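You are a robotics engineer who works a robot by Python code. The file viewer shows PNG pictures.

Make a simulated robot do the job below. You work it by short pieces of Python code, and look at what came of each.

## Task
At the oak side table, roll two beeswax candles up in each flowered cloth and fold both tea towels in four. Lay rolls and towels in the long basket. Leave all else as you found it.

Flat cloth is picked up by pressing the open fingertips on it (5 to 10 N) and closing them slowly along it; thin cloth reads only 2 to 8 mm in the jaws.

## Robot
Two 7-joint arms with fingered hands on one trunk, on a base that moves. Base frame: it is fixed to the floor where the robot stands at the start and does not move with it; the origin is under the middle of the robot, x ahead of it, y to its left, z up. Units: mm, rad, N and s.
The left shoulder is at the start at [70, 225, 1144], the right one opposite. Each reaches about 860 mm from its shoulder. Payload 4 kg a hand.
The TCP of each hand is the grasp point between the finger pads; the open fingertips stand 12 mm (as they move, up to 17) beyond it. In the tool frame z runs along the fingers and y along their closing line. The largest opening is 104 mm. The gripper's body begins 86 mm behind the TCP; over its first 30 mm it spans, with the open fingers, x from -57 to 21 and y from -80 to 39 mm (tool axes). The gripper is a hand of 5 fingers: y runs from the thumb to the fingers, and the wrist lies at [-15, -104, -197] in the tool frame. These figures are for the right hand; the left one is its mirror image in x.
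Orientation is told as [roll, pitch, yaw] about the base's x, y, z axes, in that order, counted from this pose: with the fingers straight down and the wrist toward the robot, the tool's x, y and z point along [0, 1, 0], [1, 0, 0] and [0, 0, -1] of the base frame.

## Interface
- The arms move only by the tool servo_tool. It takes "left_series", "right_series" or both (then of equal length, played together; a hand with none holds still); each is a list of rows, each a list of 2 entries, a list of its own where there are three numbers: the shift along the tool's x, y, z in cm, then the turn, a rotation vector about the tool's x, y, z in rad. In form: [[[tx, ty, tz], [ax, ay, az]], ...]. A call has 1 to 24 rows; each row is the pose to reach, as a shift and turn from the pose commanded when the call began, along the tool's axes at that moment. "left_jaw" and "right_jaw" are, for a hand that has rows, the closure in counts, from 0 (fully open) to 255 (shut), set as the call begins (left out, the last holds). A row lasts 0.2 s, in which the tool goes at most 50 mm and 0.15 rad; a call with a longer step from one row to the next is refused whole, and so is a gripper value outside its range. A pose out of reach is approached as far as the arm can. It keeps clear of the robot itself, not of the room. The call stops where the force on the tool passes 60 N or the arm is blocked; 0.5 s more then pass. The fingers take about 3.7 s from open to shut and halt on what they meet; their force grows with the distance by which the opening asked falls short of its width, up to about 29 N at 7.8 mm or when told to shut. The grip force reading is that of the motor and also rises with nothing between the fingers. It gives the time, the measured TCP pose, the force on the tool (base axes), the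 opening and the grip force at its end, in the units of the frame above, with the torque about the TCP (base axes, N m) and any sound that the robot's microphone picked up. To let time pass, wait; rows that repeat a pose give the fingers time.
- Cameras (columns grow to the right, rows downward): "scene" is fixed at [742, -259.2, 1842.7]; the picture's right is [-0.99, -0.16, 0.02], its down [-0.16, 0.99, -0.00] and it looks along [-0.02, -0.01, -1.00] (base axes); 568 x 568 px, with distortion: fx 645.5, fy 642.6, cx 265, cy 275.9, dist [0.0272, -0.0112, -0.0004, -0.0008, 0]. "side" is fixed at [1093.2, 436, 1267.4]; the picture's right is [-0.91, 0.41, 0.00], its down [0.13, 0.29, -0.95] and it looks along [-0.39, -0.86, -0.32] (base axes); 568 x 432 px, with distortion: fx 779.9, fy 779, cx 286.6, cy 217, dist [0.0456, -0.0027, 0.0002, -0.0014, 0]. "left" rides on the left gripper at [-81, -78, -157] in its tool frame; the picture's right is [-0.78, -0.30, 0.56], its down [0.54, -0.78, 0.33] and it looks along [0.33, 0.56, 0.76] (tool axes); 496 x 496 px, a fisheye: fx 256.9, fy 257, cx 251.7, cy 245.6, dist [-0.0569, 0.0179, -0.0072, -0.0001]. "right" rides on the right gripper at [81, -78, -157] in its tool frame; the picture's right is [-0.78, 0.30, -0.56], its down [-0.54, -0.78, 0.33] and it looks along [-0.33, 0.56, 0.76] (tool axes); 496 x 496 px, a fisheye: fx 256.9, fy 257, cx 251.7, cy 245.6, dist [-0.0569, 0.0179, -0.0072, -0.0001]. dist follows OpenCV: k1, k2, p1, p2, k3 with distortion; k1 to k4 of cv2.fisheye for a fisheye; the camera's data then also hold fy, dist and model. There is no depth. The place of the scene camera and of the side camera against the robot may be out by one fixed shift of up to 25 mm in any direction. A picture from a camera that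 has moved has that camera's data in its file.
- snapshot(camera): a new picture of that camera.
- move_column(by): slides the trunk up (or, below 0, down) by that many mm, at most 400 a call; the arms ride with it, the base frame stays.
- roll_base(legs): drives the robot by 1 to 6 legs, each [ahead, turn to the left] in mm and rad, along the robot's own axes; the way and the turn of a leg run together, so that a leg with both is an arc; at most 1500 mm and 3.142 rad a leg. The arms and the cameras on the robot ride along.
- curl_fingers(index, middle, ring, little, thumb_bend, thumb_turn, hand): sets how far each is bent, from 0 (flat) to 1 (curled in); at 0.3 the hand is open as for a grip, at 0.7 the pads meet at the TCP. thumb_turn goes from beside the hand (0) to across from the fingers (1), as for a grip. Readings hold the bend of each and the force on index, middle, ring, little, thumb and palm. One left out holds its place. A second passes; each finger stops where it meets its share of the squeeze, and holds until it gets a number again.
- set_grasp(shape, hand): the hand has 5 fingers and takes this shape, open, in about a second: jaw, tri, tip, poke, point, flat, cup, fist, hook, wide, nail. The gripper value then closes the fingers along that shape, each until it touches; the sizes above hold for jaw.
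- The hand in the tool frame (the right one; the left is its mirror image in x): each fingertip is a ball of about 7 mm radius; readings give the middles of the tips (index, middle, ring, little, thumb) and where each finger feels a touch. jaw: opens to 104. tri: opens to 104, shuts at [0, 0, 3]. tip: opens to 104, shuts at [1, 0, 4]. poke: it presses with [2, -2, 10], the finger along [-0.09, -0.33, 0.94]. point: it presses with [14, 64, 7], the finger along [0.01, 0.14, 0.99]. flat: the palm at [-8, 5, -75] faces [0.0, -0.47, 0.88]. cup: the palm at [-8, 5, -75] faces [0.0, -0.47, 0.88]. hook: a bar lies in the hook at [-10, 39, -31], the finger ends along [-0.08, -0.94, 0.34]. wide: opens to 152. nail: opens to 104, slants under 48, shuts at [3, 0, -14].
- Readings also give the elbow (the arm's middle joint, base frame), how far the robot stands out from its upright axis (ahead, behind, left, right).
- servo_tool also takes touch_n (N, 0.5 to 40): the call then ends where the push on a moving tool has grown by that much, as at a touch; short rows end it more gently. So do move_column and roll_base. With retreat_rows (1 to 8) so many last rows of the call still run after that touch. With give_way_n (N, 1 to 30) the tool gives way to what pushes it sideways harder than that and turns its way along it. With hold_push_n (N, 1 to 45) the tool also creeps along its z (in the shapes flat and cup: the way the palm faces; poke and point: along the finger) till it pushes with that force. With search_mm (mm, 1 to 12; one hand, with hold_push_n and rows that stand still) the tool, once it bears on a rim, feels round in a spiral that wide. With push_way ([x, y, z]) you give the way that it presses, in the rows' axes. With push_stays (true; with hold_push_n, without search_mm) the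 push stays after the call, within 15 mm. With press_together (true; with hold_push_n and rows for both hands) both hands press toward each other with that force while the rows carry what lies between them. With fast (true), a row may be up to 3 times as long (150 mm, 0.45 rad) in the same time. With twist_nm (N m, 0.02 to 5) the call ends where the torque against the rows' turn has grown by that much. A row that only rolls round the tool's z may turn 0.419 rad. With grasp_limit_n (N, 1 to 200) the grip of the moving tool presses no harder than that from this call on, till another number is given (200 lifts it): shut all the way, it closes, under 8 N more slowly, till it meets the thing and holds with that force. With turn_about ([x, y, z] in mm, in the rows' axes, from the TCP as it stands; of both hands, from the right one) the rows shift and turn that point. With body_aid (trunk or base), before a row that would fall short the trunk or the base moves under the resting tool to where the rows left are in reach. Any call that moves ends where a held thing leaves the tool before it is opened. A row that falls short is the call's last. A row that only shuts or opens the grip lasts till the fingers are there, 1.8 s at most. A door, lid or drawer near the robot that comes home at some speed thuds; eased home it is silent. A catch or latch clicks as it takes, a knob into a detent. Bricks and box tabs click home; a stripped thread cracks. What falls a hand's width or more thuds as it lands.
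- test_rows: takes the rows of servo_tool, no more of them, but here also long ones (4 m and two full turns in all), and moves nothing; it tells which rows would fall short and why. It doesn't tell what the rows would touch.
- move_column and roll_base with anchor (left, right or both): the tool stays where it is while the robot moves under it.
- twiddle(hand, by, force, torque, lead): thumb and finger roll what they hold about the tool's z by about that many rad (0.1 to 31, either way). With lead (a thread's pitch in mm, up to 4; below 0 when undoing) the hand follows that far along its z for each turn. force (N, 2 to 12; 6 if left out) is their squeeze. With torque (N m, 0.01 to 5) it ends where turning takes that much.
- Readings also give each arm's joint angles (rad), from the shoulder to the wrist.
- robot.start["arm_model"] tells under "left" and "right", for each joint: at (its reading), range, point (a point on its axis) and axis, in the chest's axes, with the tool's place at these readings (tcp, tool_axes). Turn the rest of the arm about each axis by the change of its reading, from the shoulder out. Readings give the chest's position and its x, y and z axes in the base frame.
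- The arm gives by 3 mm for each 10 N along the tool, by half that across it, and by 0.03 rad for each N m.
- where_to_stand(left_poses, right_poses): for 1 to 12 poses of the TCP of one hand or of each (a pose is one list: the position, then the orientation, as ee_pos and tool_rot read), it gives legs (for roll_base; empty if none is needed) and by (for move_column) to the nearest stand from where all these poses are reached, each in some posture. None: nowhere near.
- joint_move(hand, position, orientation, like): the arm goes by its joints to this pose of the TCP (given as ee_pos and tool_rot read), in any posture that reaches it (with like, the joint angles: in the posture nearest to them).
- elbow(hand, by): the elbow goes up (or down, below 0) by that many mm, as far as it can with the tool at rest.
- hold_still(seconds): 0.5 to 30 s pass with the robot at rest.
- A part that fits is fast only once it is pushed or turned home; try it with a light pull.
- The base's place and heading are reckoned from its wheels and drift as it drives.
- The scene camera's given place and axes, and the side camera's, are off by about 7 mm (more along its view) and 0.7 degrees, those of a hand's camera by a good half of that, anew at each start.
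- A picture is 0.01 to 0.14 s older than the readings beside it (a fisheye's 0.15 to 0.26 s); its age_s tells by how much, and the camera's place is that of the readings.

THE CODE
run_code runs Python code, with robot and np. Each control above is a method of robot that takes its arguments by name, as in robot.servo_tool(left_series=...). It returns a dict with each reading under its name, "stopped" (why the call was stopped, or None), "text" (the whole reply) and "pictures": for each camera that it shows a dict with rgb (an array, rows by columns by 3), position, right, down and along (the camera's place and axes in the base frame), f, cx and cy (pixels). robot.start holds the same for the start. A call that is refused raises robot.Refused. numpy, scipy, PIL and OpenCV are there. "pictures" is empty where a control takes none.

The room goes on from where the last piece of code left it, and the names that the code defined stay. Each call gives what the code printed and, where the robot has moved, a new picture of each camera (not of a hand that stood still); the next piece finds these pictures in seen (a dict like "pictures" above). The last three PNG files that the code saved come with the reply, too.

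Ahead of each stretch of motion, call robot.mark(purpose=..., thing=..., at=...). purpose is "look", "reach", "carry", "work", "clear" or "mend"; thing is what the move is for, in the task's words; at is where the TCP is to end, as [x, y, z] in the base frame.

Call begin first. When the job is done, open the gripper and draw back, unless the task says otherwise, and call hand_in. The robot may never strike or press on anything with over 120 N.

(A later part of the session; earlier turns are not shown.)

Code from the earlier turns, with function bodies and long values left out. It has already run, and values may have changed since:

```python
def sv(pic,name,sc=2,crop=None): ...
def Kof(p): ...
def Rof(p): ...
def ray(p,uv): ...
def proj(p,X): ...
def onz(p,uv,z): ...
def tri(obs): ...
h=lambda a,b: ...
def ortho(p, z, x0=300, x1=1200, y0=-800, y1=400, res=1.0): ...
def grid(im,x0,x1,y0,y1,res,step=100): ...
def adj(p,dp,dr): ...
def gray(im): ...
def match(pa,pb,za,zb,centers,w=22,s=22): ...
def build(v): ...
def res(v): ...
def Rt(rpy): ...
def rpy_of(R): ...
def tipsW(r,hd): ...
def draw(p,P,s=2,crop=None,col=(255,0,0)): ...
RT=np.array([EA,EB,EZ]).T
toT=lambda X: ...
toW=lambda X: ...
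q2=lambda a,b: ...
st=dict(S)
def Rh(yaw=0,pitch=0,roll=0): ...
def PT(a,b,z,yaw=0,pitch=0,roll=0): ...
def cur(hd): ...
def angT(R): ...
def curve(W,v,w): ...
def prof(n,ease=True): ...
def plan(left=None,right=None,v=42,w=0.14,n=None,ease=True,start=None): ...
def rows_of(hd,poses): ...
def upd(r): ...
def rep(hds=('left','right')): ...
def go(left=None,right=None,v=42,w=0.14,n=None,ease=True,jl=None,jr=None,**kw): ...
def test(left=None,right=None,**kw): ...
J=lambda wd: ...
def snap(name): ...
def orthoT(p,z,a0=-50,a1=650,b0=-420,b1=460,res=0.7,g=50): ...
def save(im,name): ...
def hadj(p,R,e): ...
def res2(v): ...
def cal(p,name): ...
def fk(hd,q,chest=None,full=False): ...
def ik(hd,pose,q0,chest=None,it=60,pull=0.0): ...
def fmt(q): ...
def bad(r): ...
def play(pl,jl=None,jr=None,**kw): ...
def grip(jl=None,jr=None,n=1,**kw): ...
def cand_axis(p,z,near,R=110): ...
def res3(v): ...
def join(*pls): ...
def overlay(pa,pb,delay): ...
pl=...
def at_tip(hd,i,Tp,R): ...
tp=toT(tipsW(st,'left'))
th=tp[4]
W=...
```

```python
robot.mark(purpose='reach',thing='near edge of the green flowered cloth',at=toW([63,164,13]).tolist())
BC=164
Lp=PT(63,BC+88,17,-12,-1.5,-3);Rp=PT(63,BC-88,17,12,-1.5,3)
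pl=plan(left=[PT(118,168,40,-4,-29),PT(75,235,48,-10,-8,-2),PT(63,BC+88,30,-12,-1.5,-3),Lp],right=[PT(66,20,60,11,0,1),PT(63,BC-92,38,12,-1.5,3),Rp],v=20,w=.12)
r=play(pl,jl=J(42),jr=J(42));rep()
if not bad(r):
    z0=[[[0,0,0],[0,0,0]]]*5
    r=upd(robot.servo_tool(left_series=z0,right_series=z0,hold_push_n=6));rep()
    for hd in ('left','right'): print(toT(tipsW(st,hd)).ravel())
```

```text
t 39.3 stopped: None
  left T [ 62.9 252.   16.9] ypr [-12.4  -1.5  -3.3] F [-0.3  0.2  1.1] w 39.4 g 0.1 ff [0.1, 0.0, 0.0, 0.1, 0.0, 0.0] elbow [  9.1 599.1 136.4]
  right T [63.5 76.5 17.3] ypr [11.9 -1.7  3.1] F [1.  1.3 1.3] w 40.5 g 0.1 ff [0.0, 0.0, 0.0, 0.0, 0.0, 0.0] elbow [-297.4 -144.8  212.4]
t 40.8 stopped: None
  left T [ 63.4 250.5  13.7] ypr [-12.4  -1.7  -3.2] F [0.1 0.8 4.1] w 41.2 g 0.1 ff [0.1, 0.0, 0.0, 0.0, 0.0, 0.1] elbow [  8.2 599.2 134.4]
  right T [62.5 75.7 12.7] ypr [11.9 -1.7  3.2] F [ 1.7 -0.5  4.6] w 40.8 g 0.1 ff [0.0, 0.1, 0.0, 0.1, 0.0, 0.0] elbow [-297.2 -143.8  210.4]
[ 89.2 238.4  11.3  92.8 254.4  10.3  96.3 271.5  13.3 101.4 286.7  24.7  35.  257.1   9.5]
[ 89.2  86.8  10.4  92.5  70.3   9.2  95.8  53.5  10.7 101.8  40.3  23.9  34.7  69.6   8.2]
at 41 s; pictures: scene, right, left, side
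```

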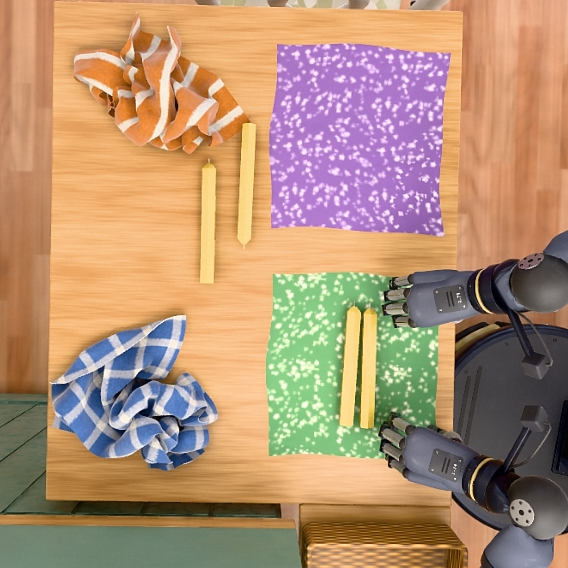

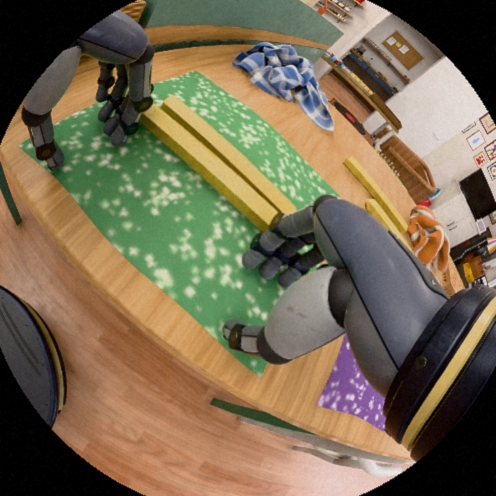

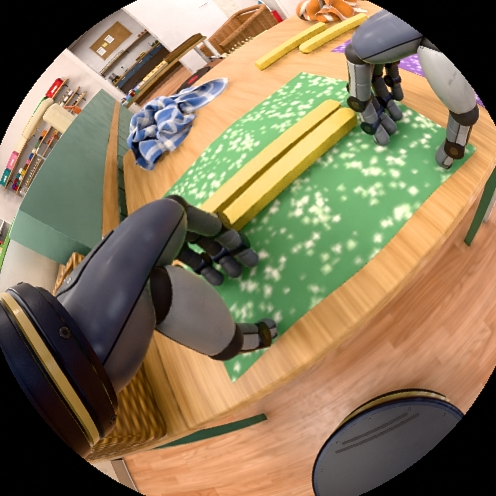

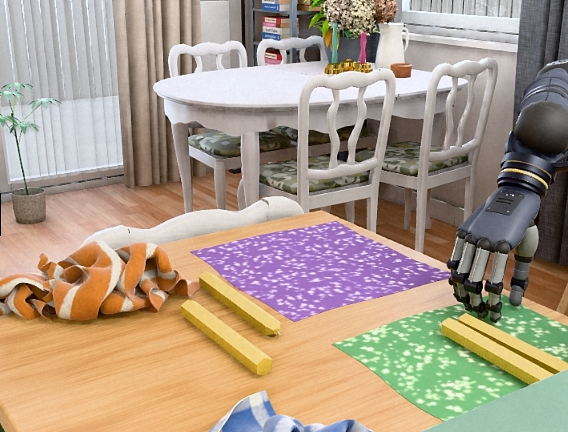

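```python
def shifted(hd,d=(0,0,0),dp=0):
    p,R=cur(hd);y=angT(R);return (p+RT@np.array(d,float),Rh(y[0],y[1]+dp,y[2]))
robot.mark(purpose='work',thing='pinch up the edge of the green flowered cloth',at=toW([78,164,13]).tolist())
r=go(left=shifted('left',(0,0,-.8),1.2),right=shifted('right',(0,0,-.8),1.2),n=3,ease=False,hold_push_n=7);rep()
pl=plan(left=shifted('left',(15,-2,0)),right=shifted('right',(15,2,0)),n=8,ease=False)
pl={k:P+[P[-1]]*3 for k,P in pl.items()}
r=play(pl,jl=255,jr=255,hold_push_n=7,grasp_limit_n=20);rep()
for hd in ('left','right'): print(toT(tipsW(st,hd)).ravel())
```

```text
t 41.9 stopped: None
  left T [ 63.9 252.5  12.8] ypr [-12.   -0.8  -3. ] F [ 0.3 -1.7  5.1] w 42.7 g 0.0 ff [0.0, 0.0, 0.0, 0.0, 0.0, 0.1] elbow [  8.  598.2 134.4]
  right T [63.  77.2 12.5] ypr [11.9 -0.5  2.9] F [2.3 0.  4.7] w 40.6 g 0.0 ff [0.1, 0.0, 0.0, 0.0, 0.0, 0.0] elbow [-292.  -142.7  208.4]
t 44.6 stopped: None
  left T [ 77.8 249.6  12.1] ypr [-12.1  -0.7  -3. ] F [-0.8 -0.6  5.6] w 0.0 g 20.0 ff [0.0, 0.0, 0.1, 0.1, 0.0, 0.0] elbow [  8.8 597.1 136.4]
  right T [77.8 80.1 12.6] ypr [11.9 -0.7  3.1] F [0.4 1.9 6.7] w 0.0 g 19.8 ff [0.0, 0.0, 0.1, 0.0, 0.0, 0.1] elbow [-280.1 -138.5  202.4]
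[ 79.1 245.1   8.7  81.4 258.8   8.2  84.1 275.7  10.9  88.5 291.2  21.9  68.1 251.8  10.3]
[78.1 86.6  8.6 83.2 69.5  7.6 83.6 52.9 10.2 88.  37.  22.7 69.9 78.3  8.5]
at 45 s; pictures: scene, right, left, side
```

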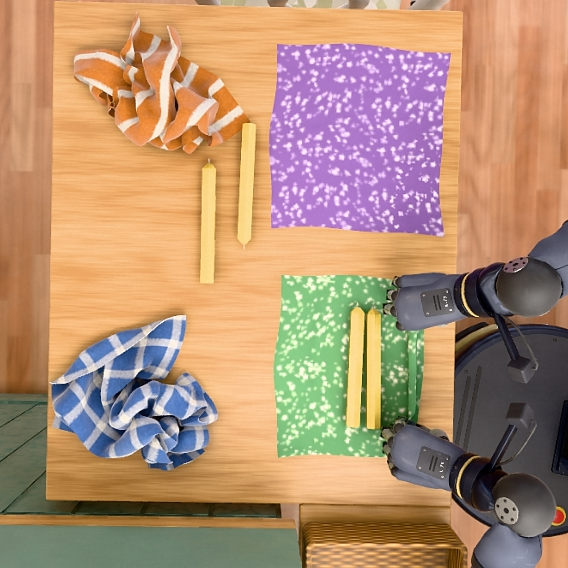

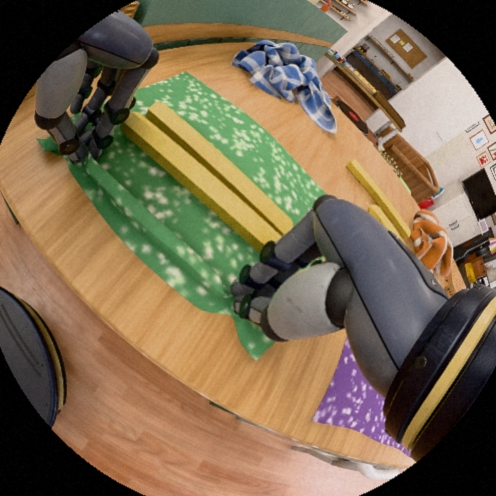

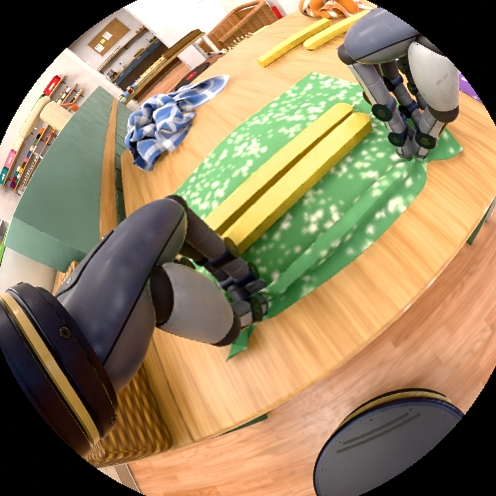

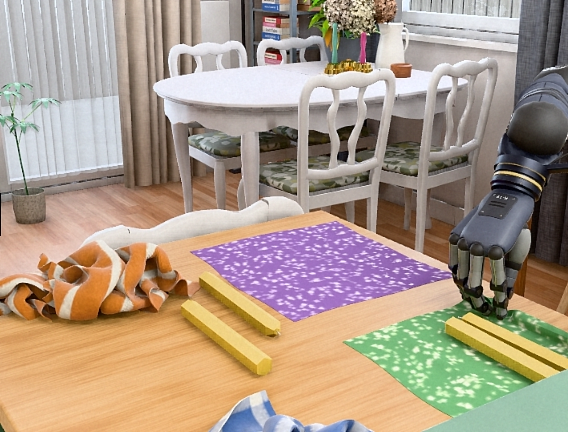

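```python
sv(seen['right'],'a.png',4,(20,60,340,380))
sv(seen['left'],'b.png',4,(160,60,480,380))
save(orthoT(cal(seen['scene'],'scene'),8,-20,330,-80,420,.45),'c.png')
```

```text
at 45 s; pictures: a.png, b.png, c.png
```

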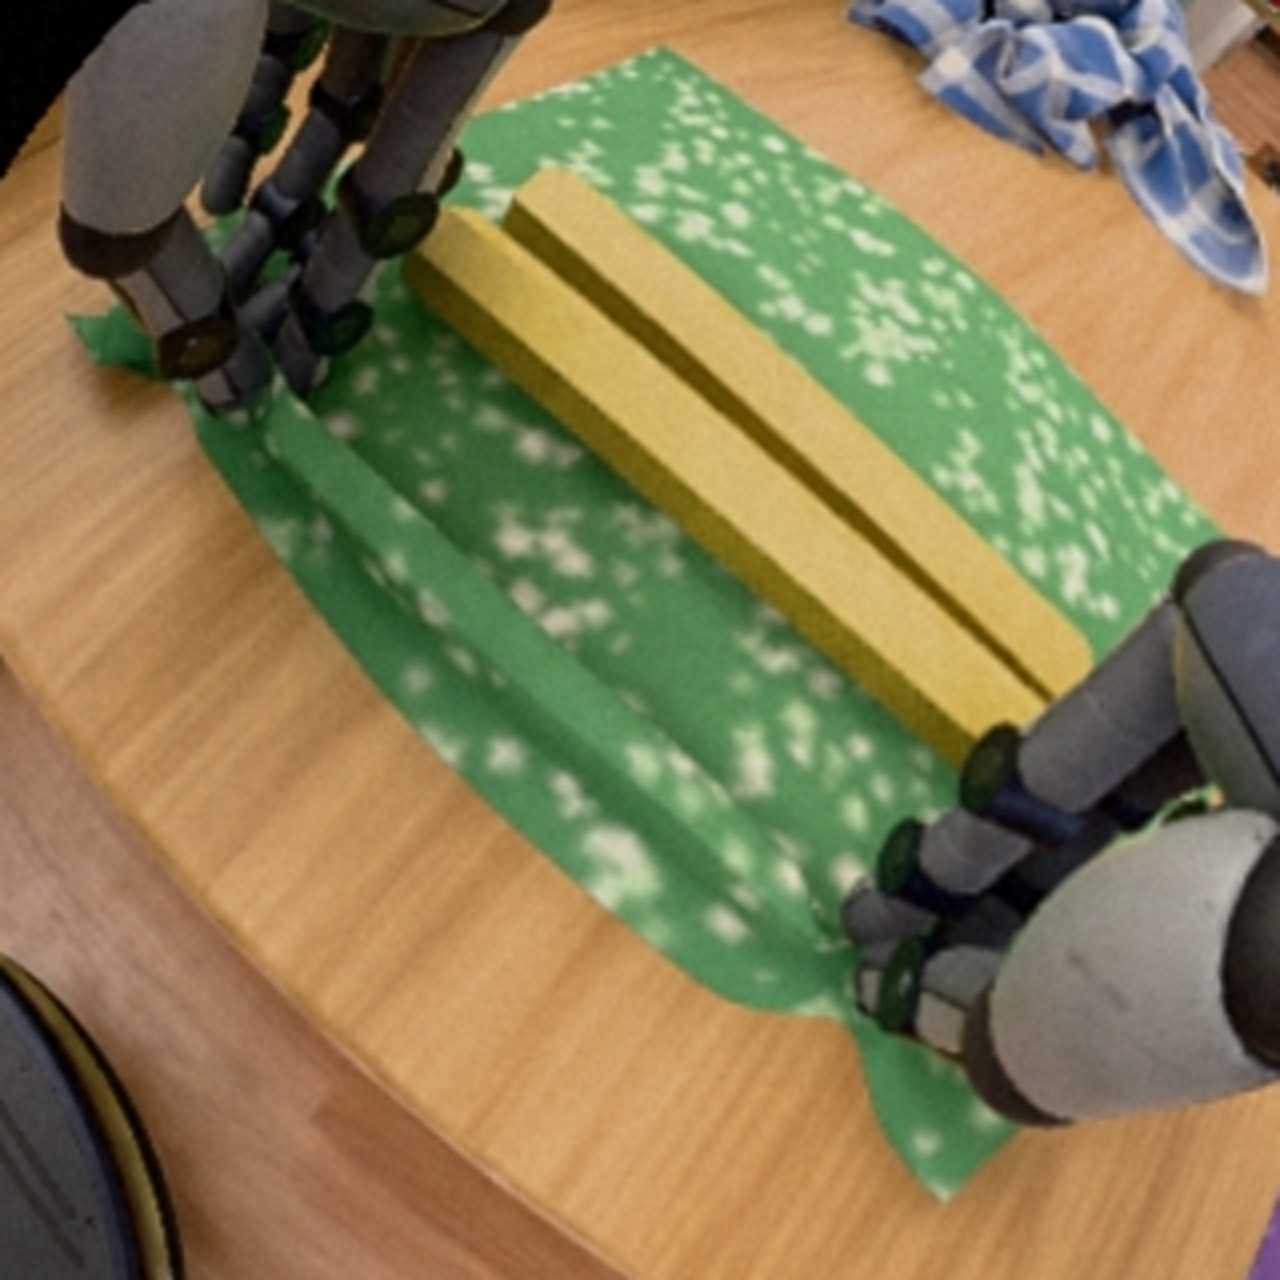

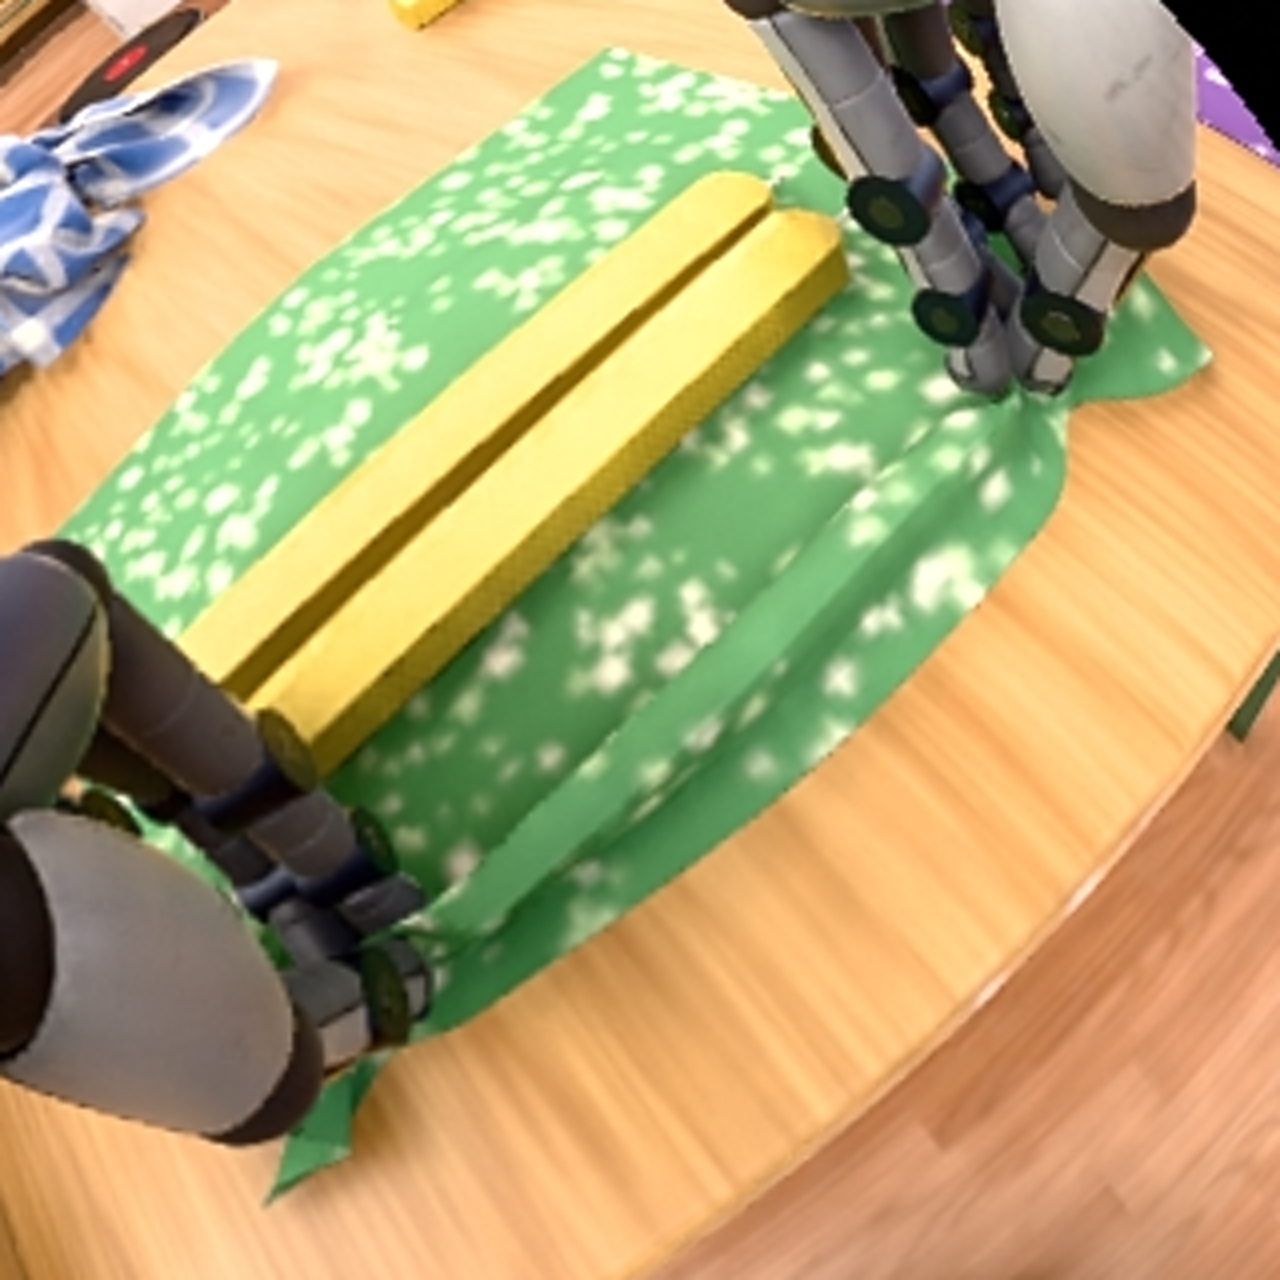

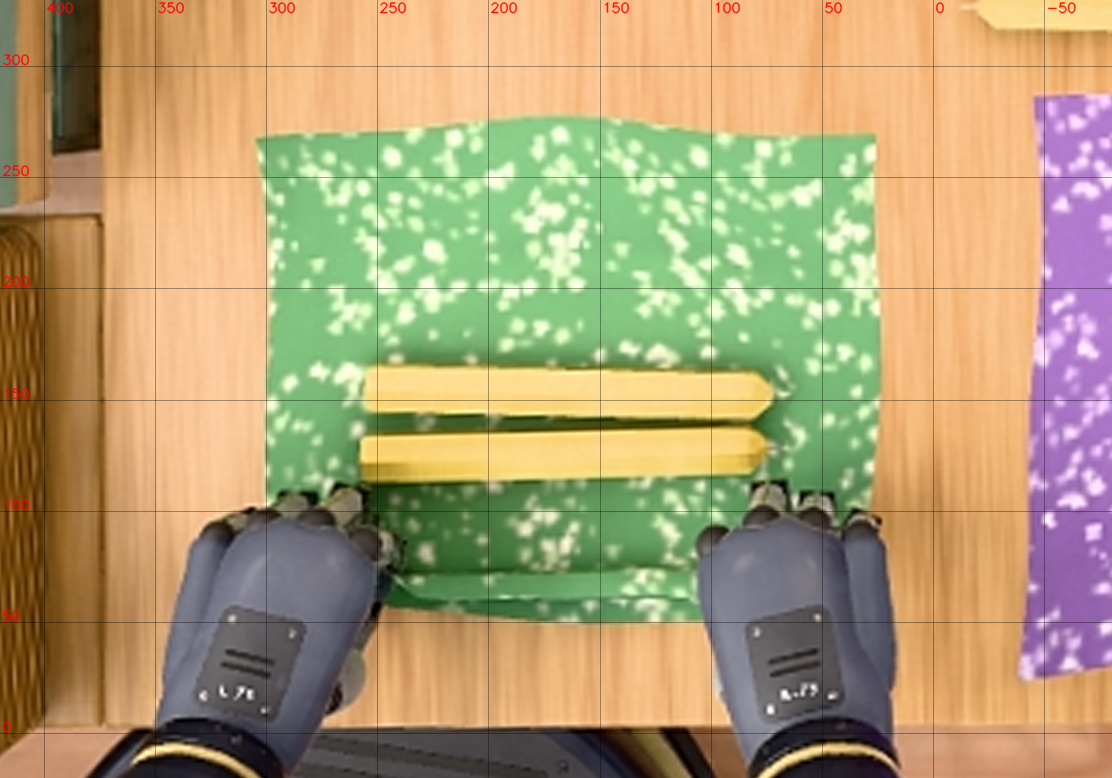

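```python
def two(a,z,pitch,roll,yaw=12,half=85,bc=None):
    bc=BC if bc is None else bc
    return PT(a,bc+half,z,-yaw,pitch,-roll),PT(a,bc-half,z,yaw,pitch,roll)
BC=165
Wp=[two(83,32,2,4),two(104,48,9,6),two(138,52,20,9),two(172,39,30,12)]
Wl=[x[0] for x in Wp];Wr=[x[1] for x in Wp]
test(left=Wl,right=Wr,v=10,w=.08)
robot.mark(purpose='work',thing='fold the green cloth edge over the candles',at=toW([172,165,39]).tolist())
r=go(left=Wl,right=Wr,v=10,w=.08);rep()
```

```text
14 rows: every row is in reach
left fingertips at the last pose, as now bent (base frame): [[581.0, -70.0, 891.0], [579.0, -56.0, 889.0], [579.0, -38.0, 889.0], [586.0, -20.0, 895.0], [571.0, -65.0, 897.0]]
right fingertips at the last pose, as now bent (base frame): [[604.0, -227.0, 892.0], [611.0, -244.0, 888.0], [614.0, -260.0, 889.0], [625.0, -274.0, 897.0], [599.0, -237.0, 896.0]]
t 48.3 stopped: None
  left T [172.3 249.9  34.7] ypr [-12.   30.1 -12. ] F [-1.4 -1.   0.4] w 0.0 g 19.8 ff [0.0, 0.0, 0.0, 0.0, 0.0, 0.0] elbow [ 21.3 554.6 178.4]
  right T [172.   78.8  35.4] ypr [12.1 30.  11.6] F [ 0.3  3.8 -2.6] w 0.0 g 19.8 ff [0.0, 0.0, 0.1, 0.1, 0.0, 0.0] elbow [-113.2  -38.6  213.4]
at 48 s; pictures: scene, right, left, side
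```

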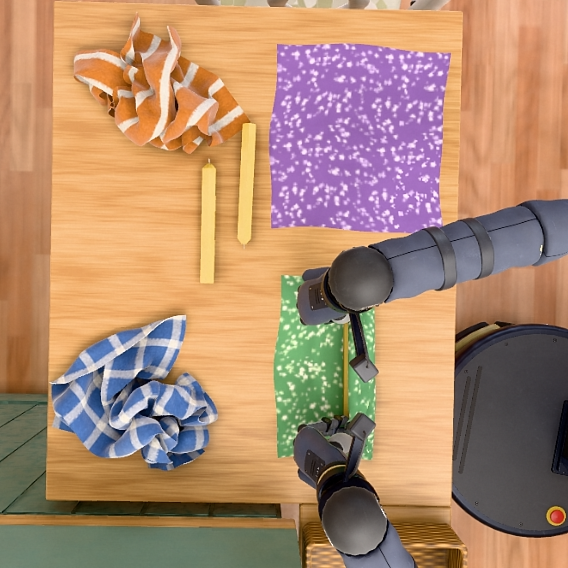

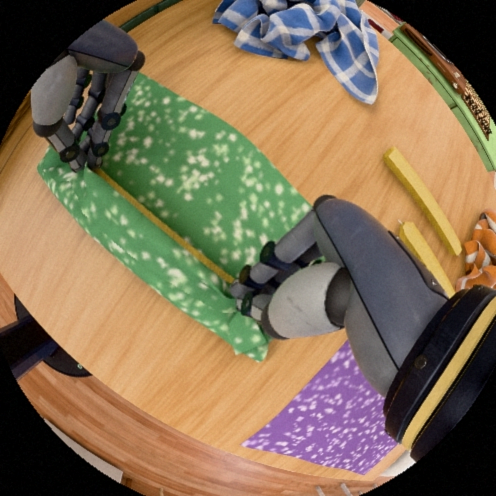

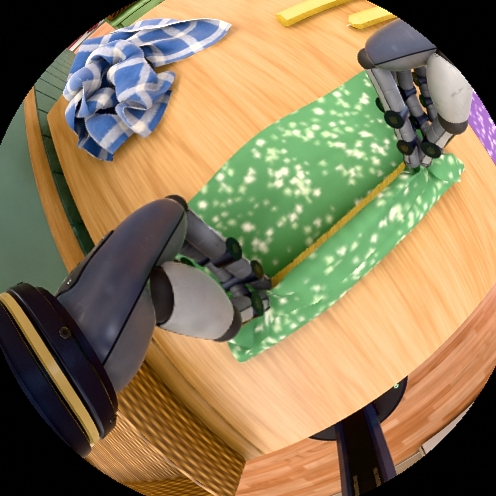

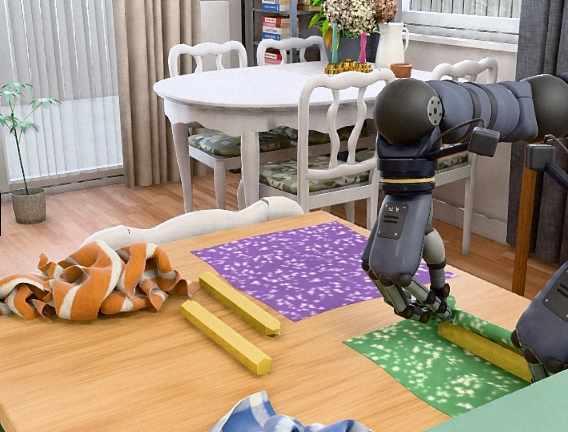

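```python
sv(seen['right'],'a.png',4,(20,60,340,380))
sv(seen['side'],'b.png',6,(330,270,568,420))
save(np.hstack([orthoT(cal(seen['scene'],'scene'),20,80,300,0,330,.45,20),orthoT(cal(seen['left'],'left'),20,80,300,0,330,.45,20)]),'c.png')
```

```text
at 48 s; pictures: a.png, b.png, c.png
```

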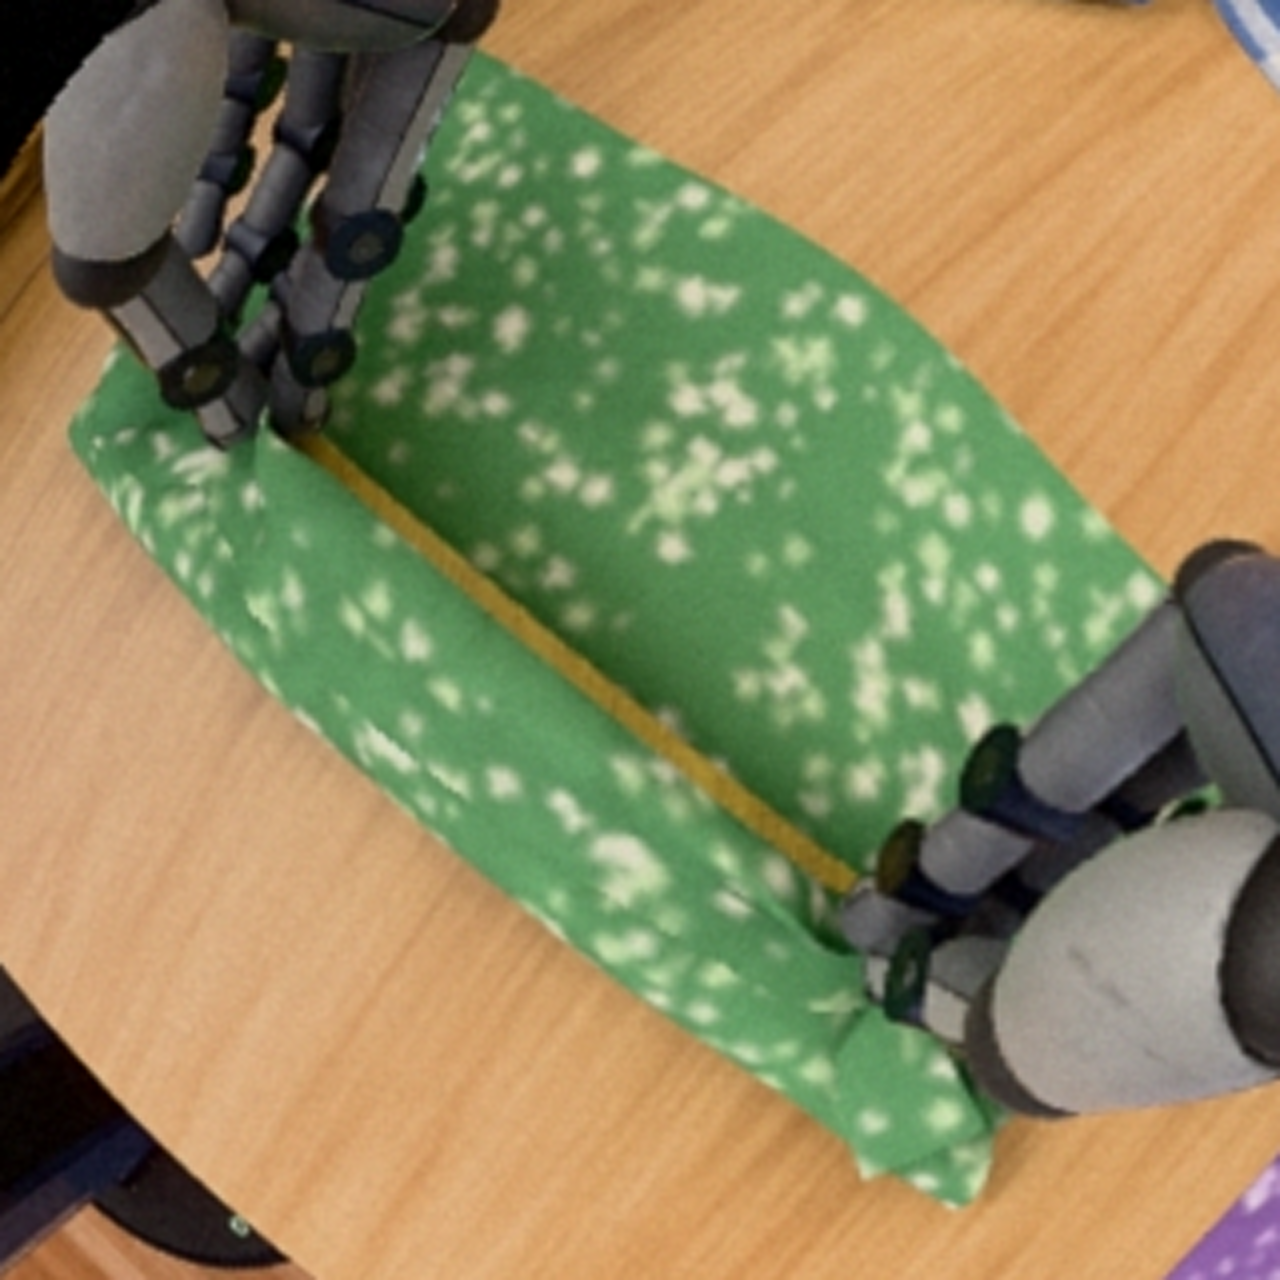

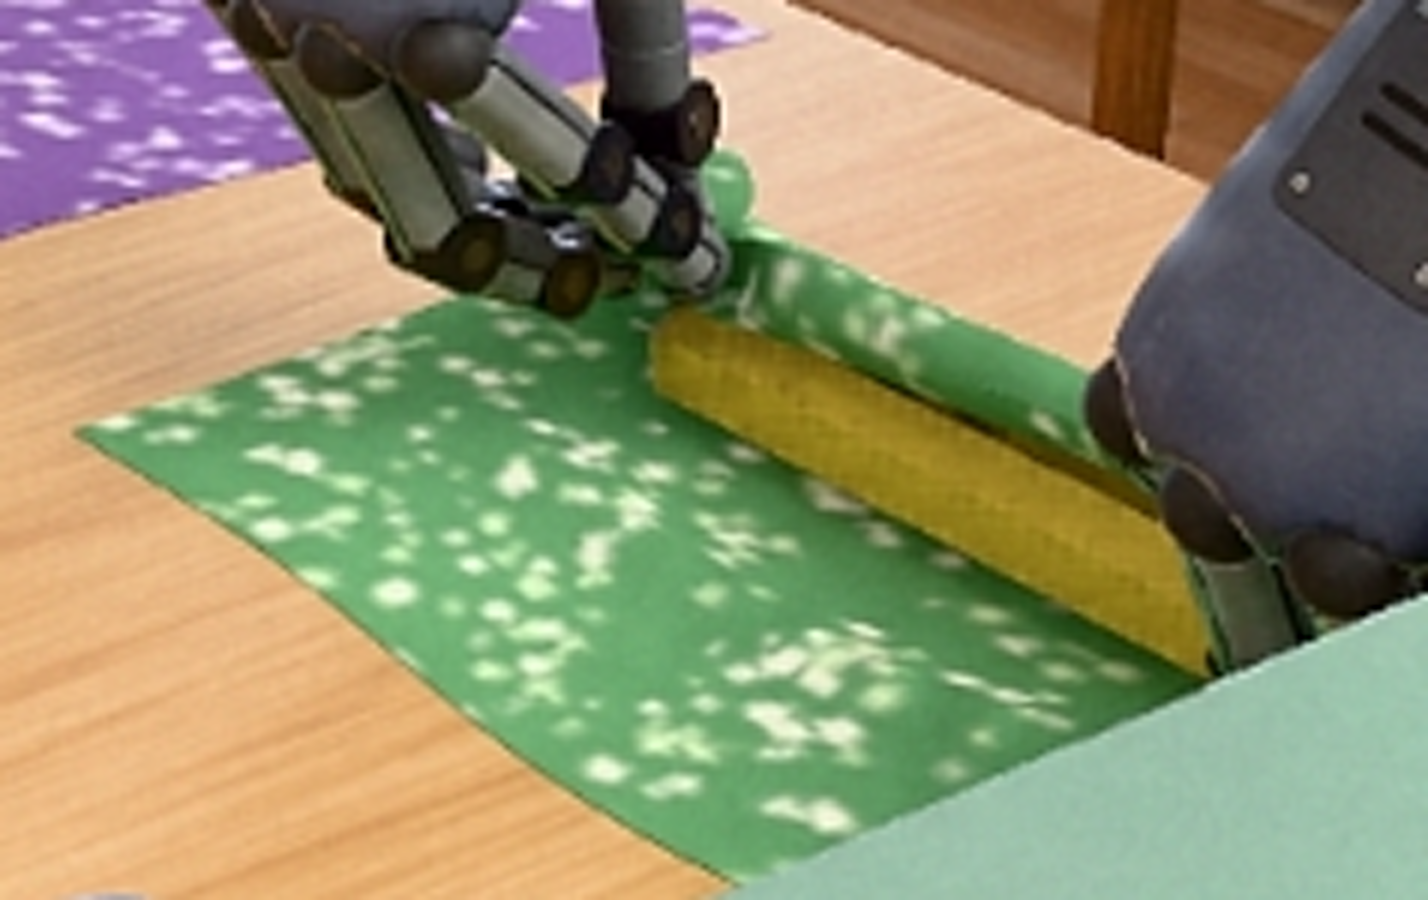

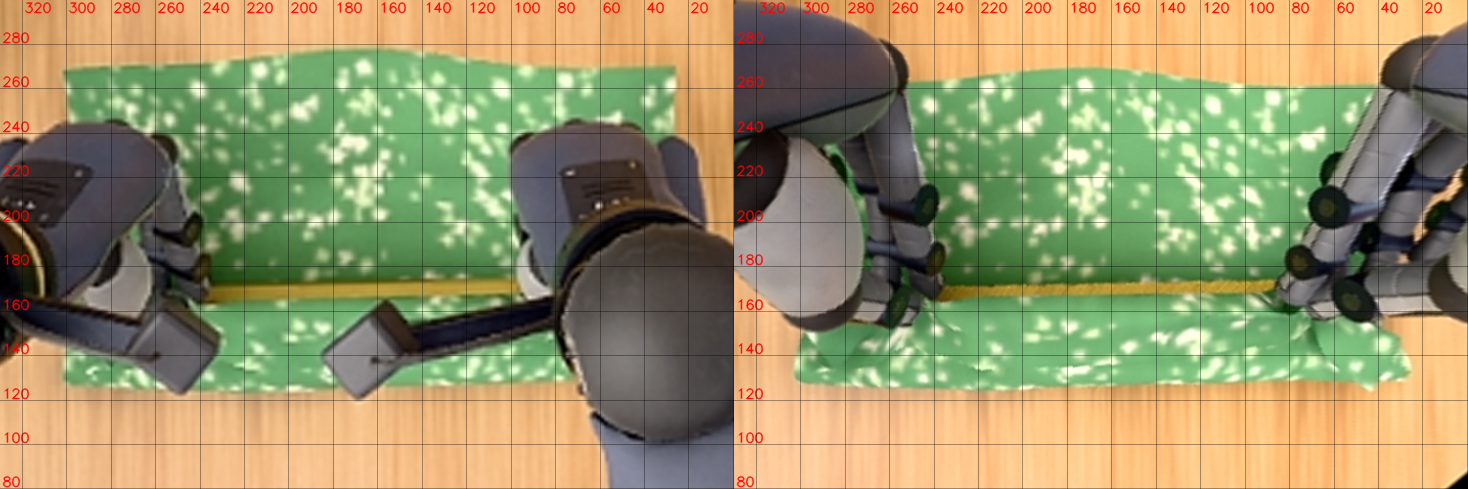

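```python
Wp=[two(198,34,28,12),two(216,22,22,10)]
robot.mark(purpose='work',thing='tuck the green cloth edge in front of the candles',at=toW([216,165,22]).tolist())
r=go(left=[x[0] for x in Wp],right=[x[1] for x in Wp],v=7,w=.08);rep()
for hd in ('left','right'): print(toT(tipsW(st,hd)).ravel())
sv(snap('right'),'a.png',4,(20,60,340,380))
sv(snap('side'),'b.png',6,(330,270,568,420))
save(np.hstack([orthoT(snap('scene'),15,80,300,0,330,.45,20),orthoT(snap('left'),15,80,300,0,330,.45,20)]),'c.png')
```

```text
t 50.6 stopped: None
  left T [216.6 250.4  21.3] ypr [-12.3  22.3 -10.1] F [-1.5 -1.   0.9] w 0.0 g 19.9 ff [0.1, 0.0, 0.0, 0.0, 0.0, 0.1] elbow [ 23.7 551.1 186.4]
  right T [216.1  80.7  21. ] ypr [11.7 22.2 10.3] F [-0.2  1.7  0.6] w 0.0 g 20.0 ff [0.0, 0.0, 0.1, 0.0, 0.0, 0.0] elbow [-102.8  -24.1  206.4]
[217.6 240.9  16.3 217.5 259.1  15.4 221.1 276.5  16.9 229.2 292.4  24.7 209.1 248.7  23.2]
[214.6  88.5  17.6 218.6  70.3  13.9 219.4  53.6  15.6 228.   37.1  24.7 210.8  78.7  21.2]
at 51 s; pictures: scene, right, left, side, a.png, b.png, c.png
```

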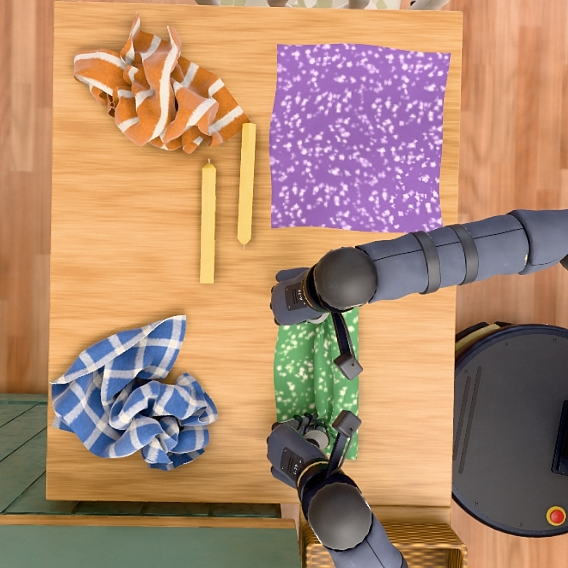

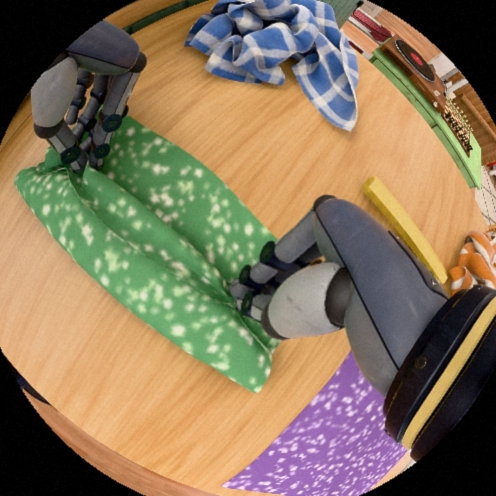

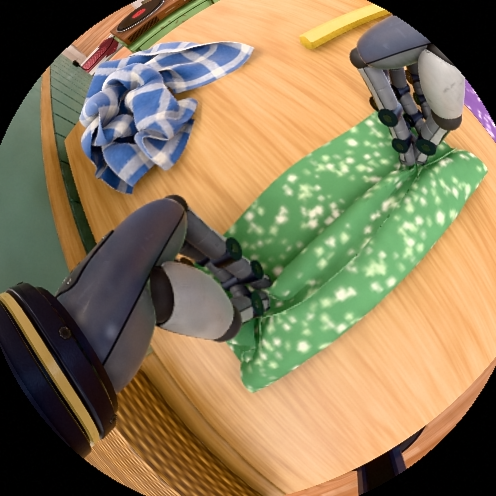

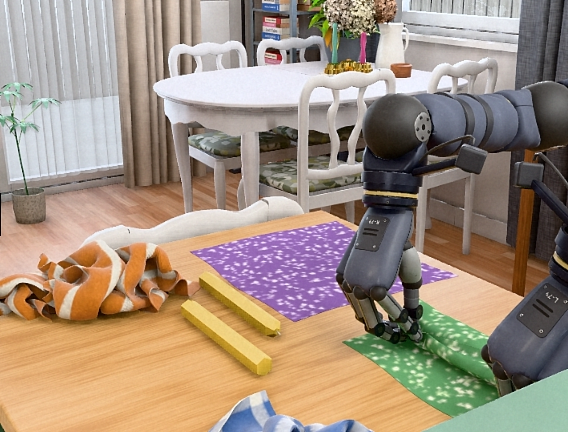

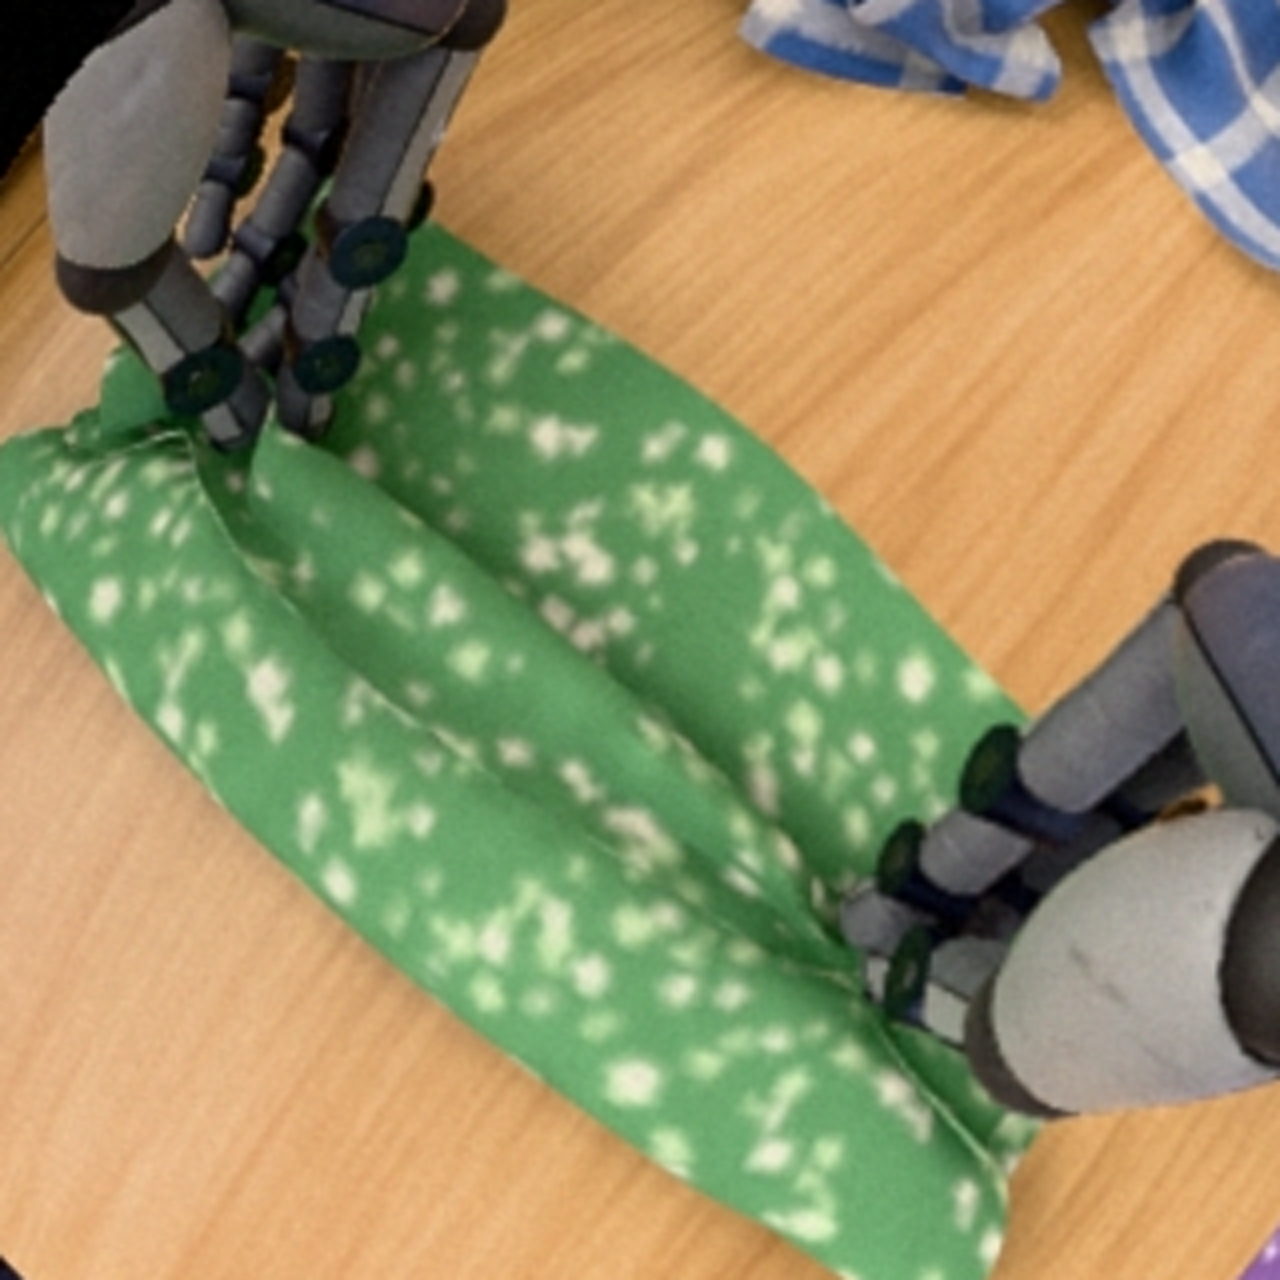

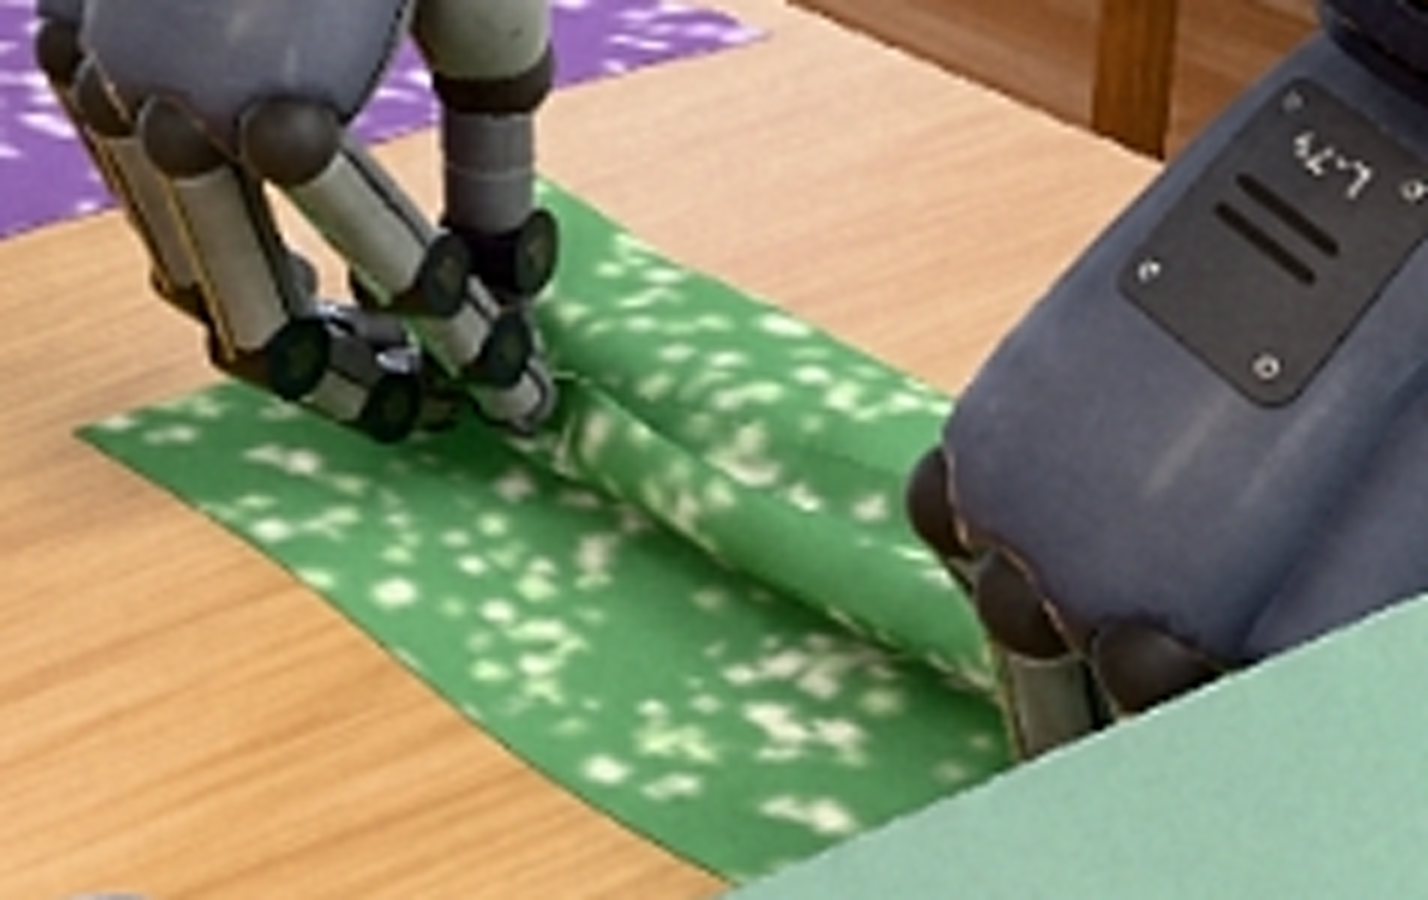

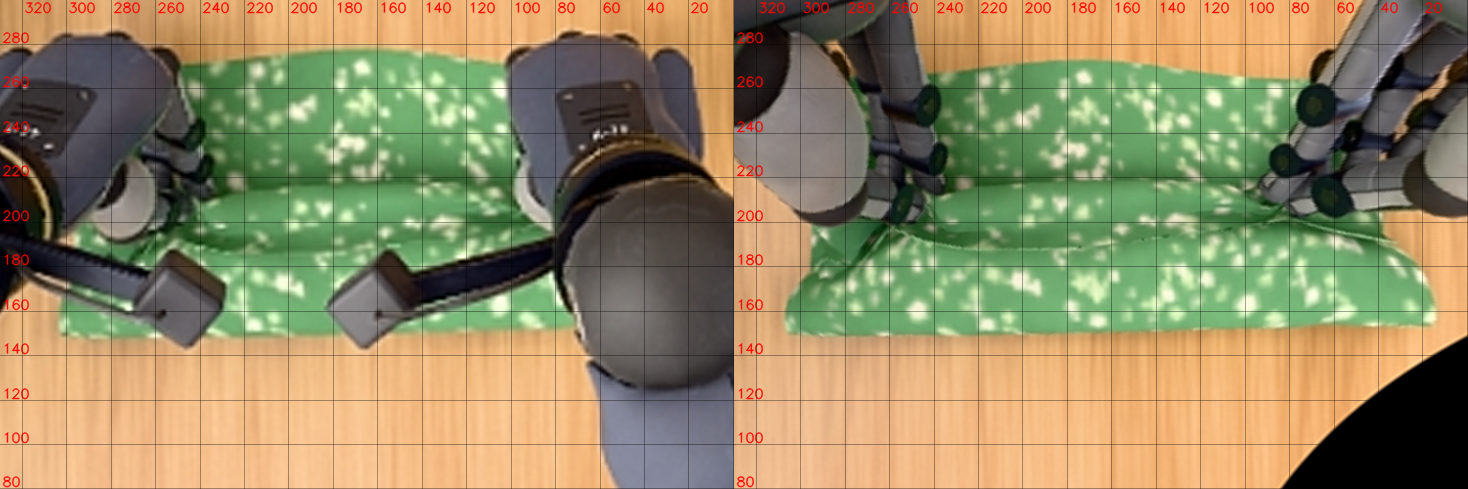

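```python
robot.mark(purpose='clear',thing='edge of the green flowered cloth',at=toW([235,165,55]).tolist())
Wp=[two(220,27,20,9),two(226,42,14,7),two(232,58,8,5)]
pl=plan(left=[x[0] for x in Wp],right=[x[1] for x in Wp],v=7,w=.06)
pl={k:[cur(k)]*3+P for k,P in pl.items()}
r=play(pl,jl=J(28),jr=J(28));rep()
sv(snap('right'),'a.png',4,(20,100,340,420))
sv(snap('side'),'b.png',6,(330,270,568,420))
save(np.hstack([orthoT(snap('scene'),15,80,300,0,330,.45,20),orthoT(snap('left'),15,80,300,0,330,.45,20)]),'c.png')
```

```text
t 53.9 stopped: None
  left T [232.  249.8  58.5] ypr [-11.8   8.   -5.1] F [-1.1 -2.2 -1.7] w 28.8 g 0.1 ff [0.0, 0.0, 0.0, 0.0, 0.0, 0.1] elbow [ 28.6 568.6 195.4]
  right T [232.3  78.9  58.9] ypr [12.2  8.   5. ] F [2.7 1.2 0.1] w 27.5 g 0.0 ff [0.0, 0.1, 0.0, 0.0, 0.1, 0.0] elbow [-129.1  -55.3  211.4]
at 54 s; pictures: scene, right, left, side, a.png, b.png, c.png
```

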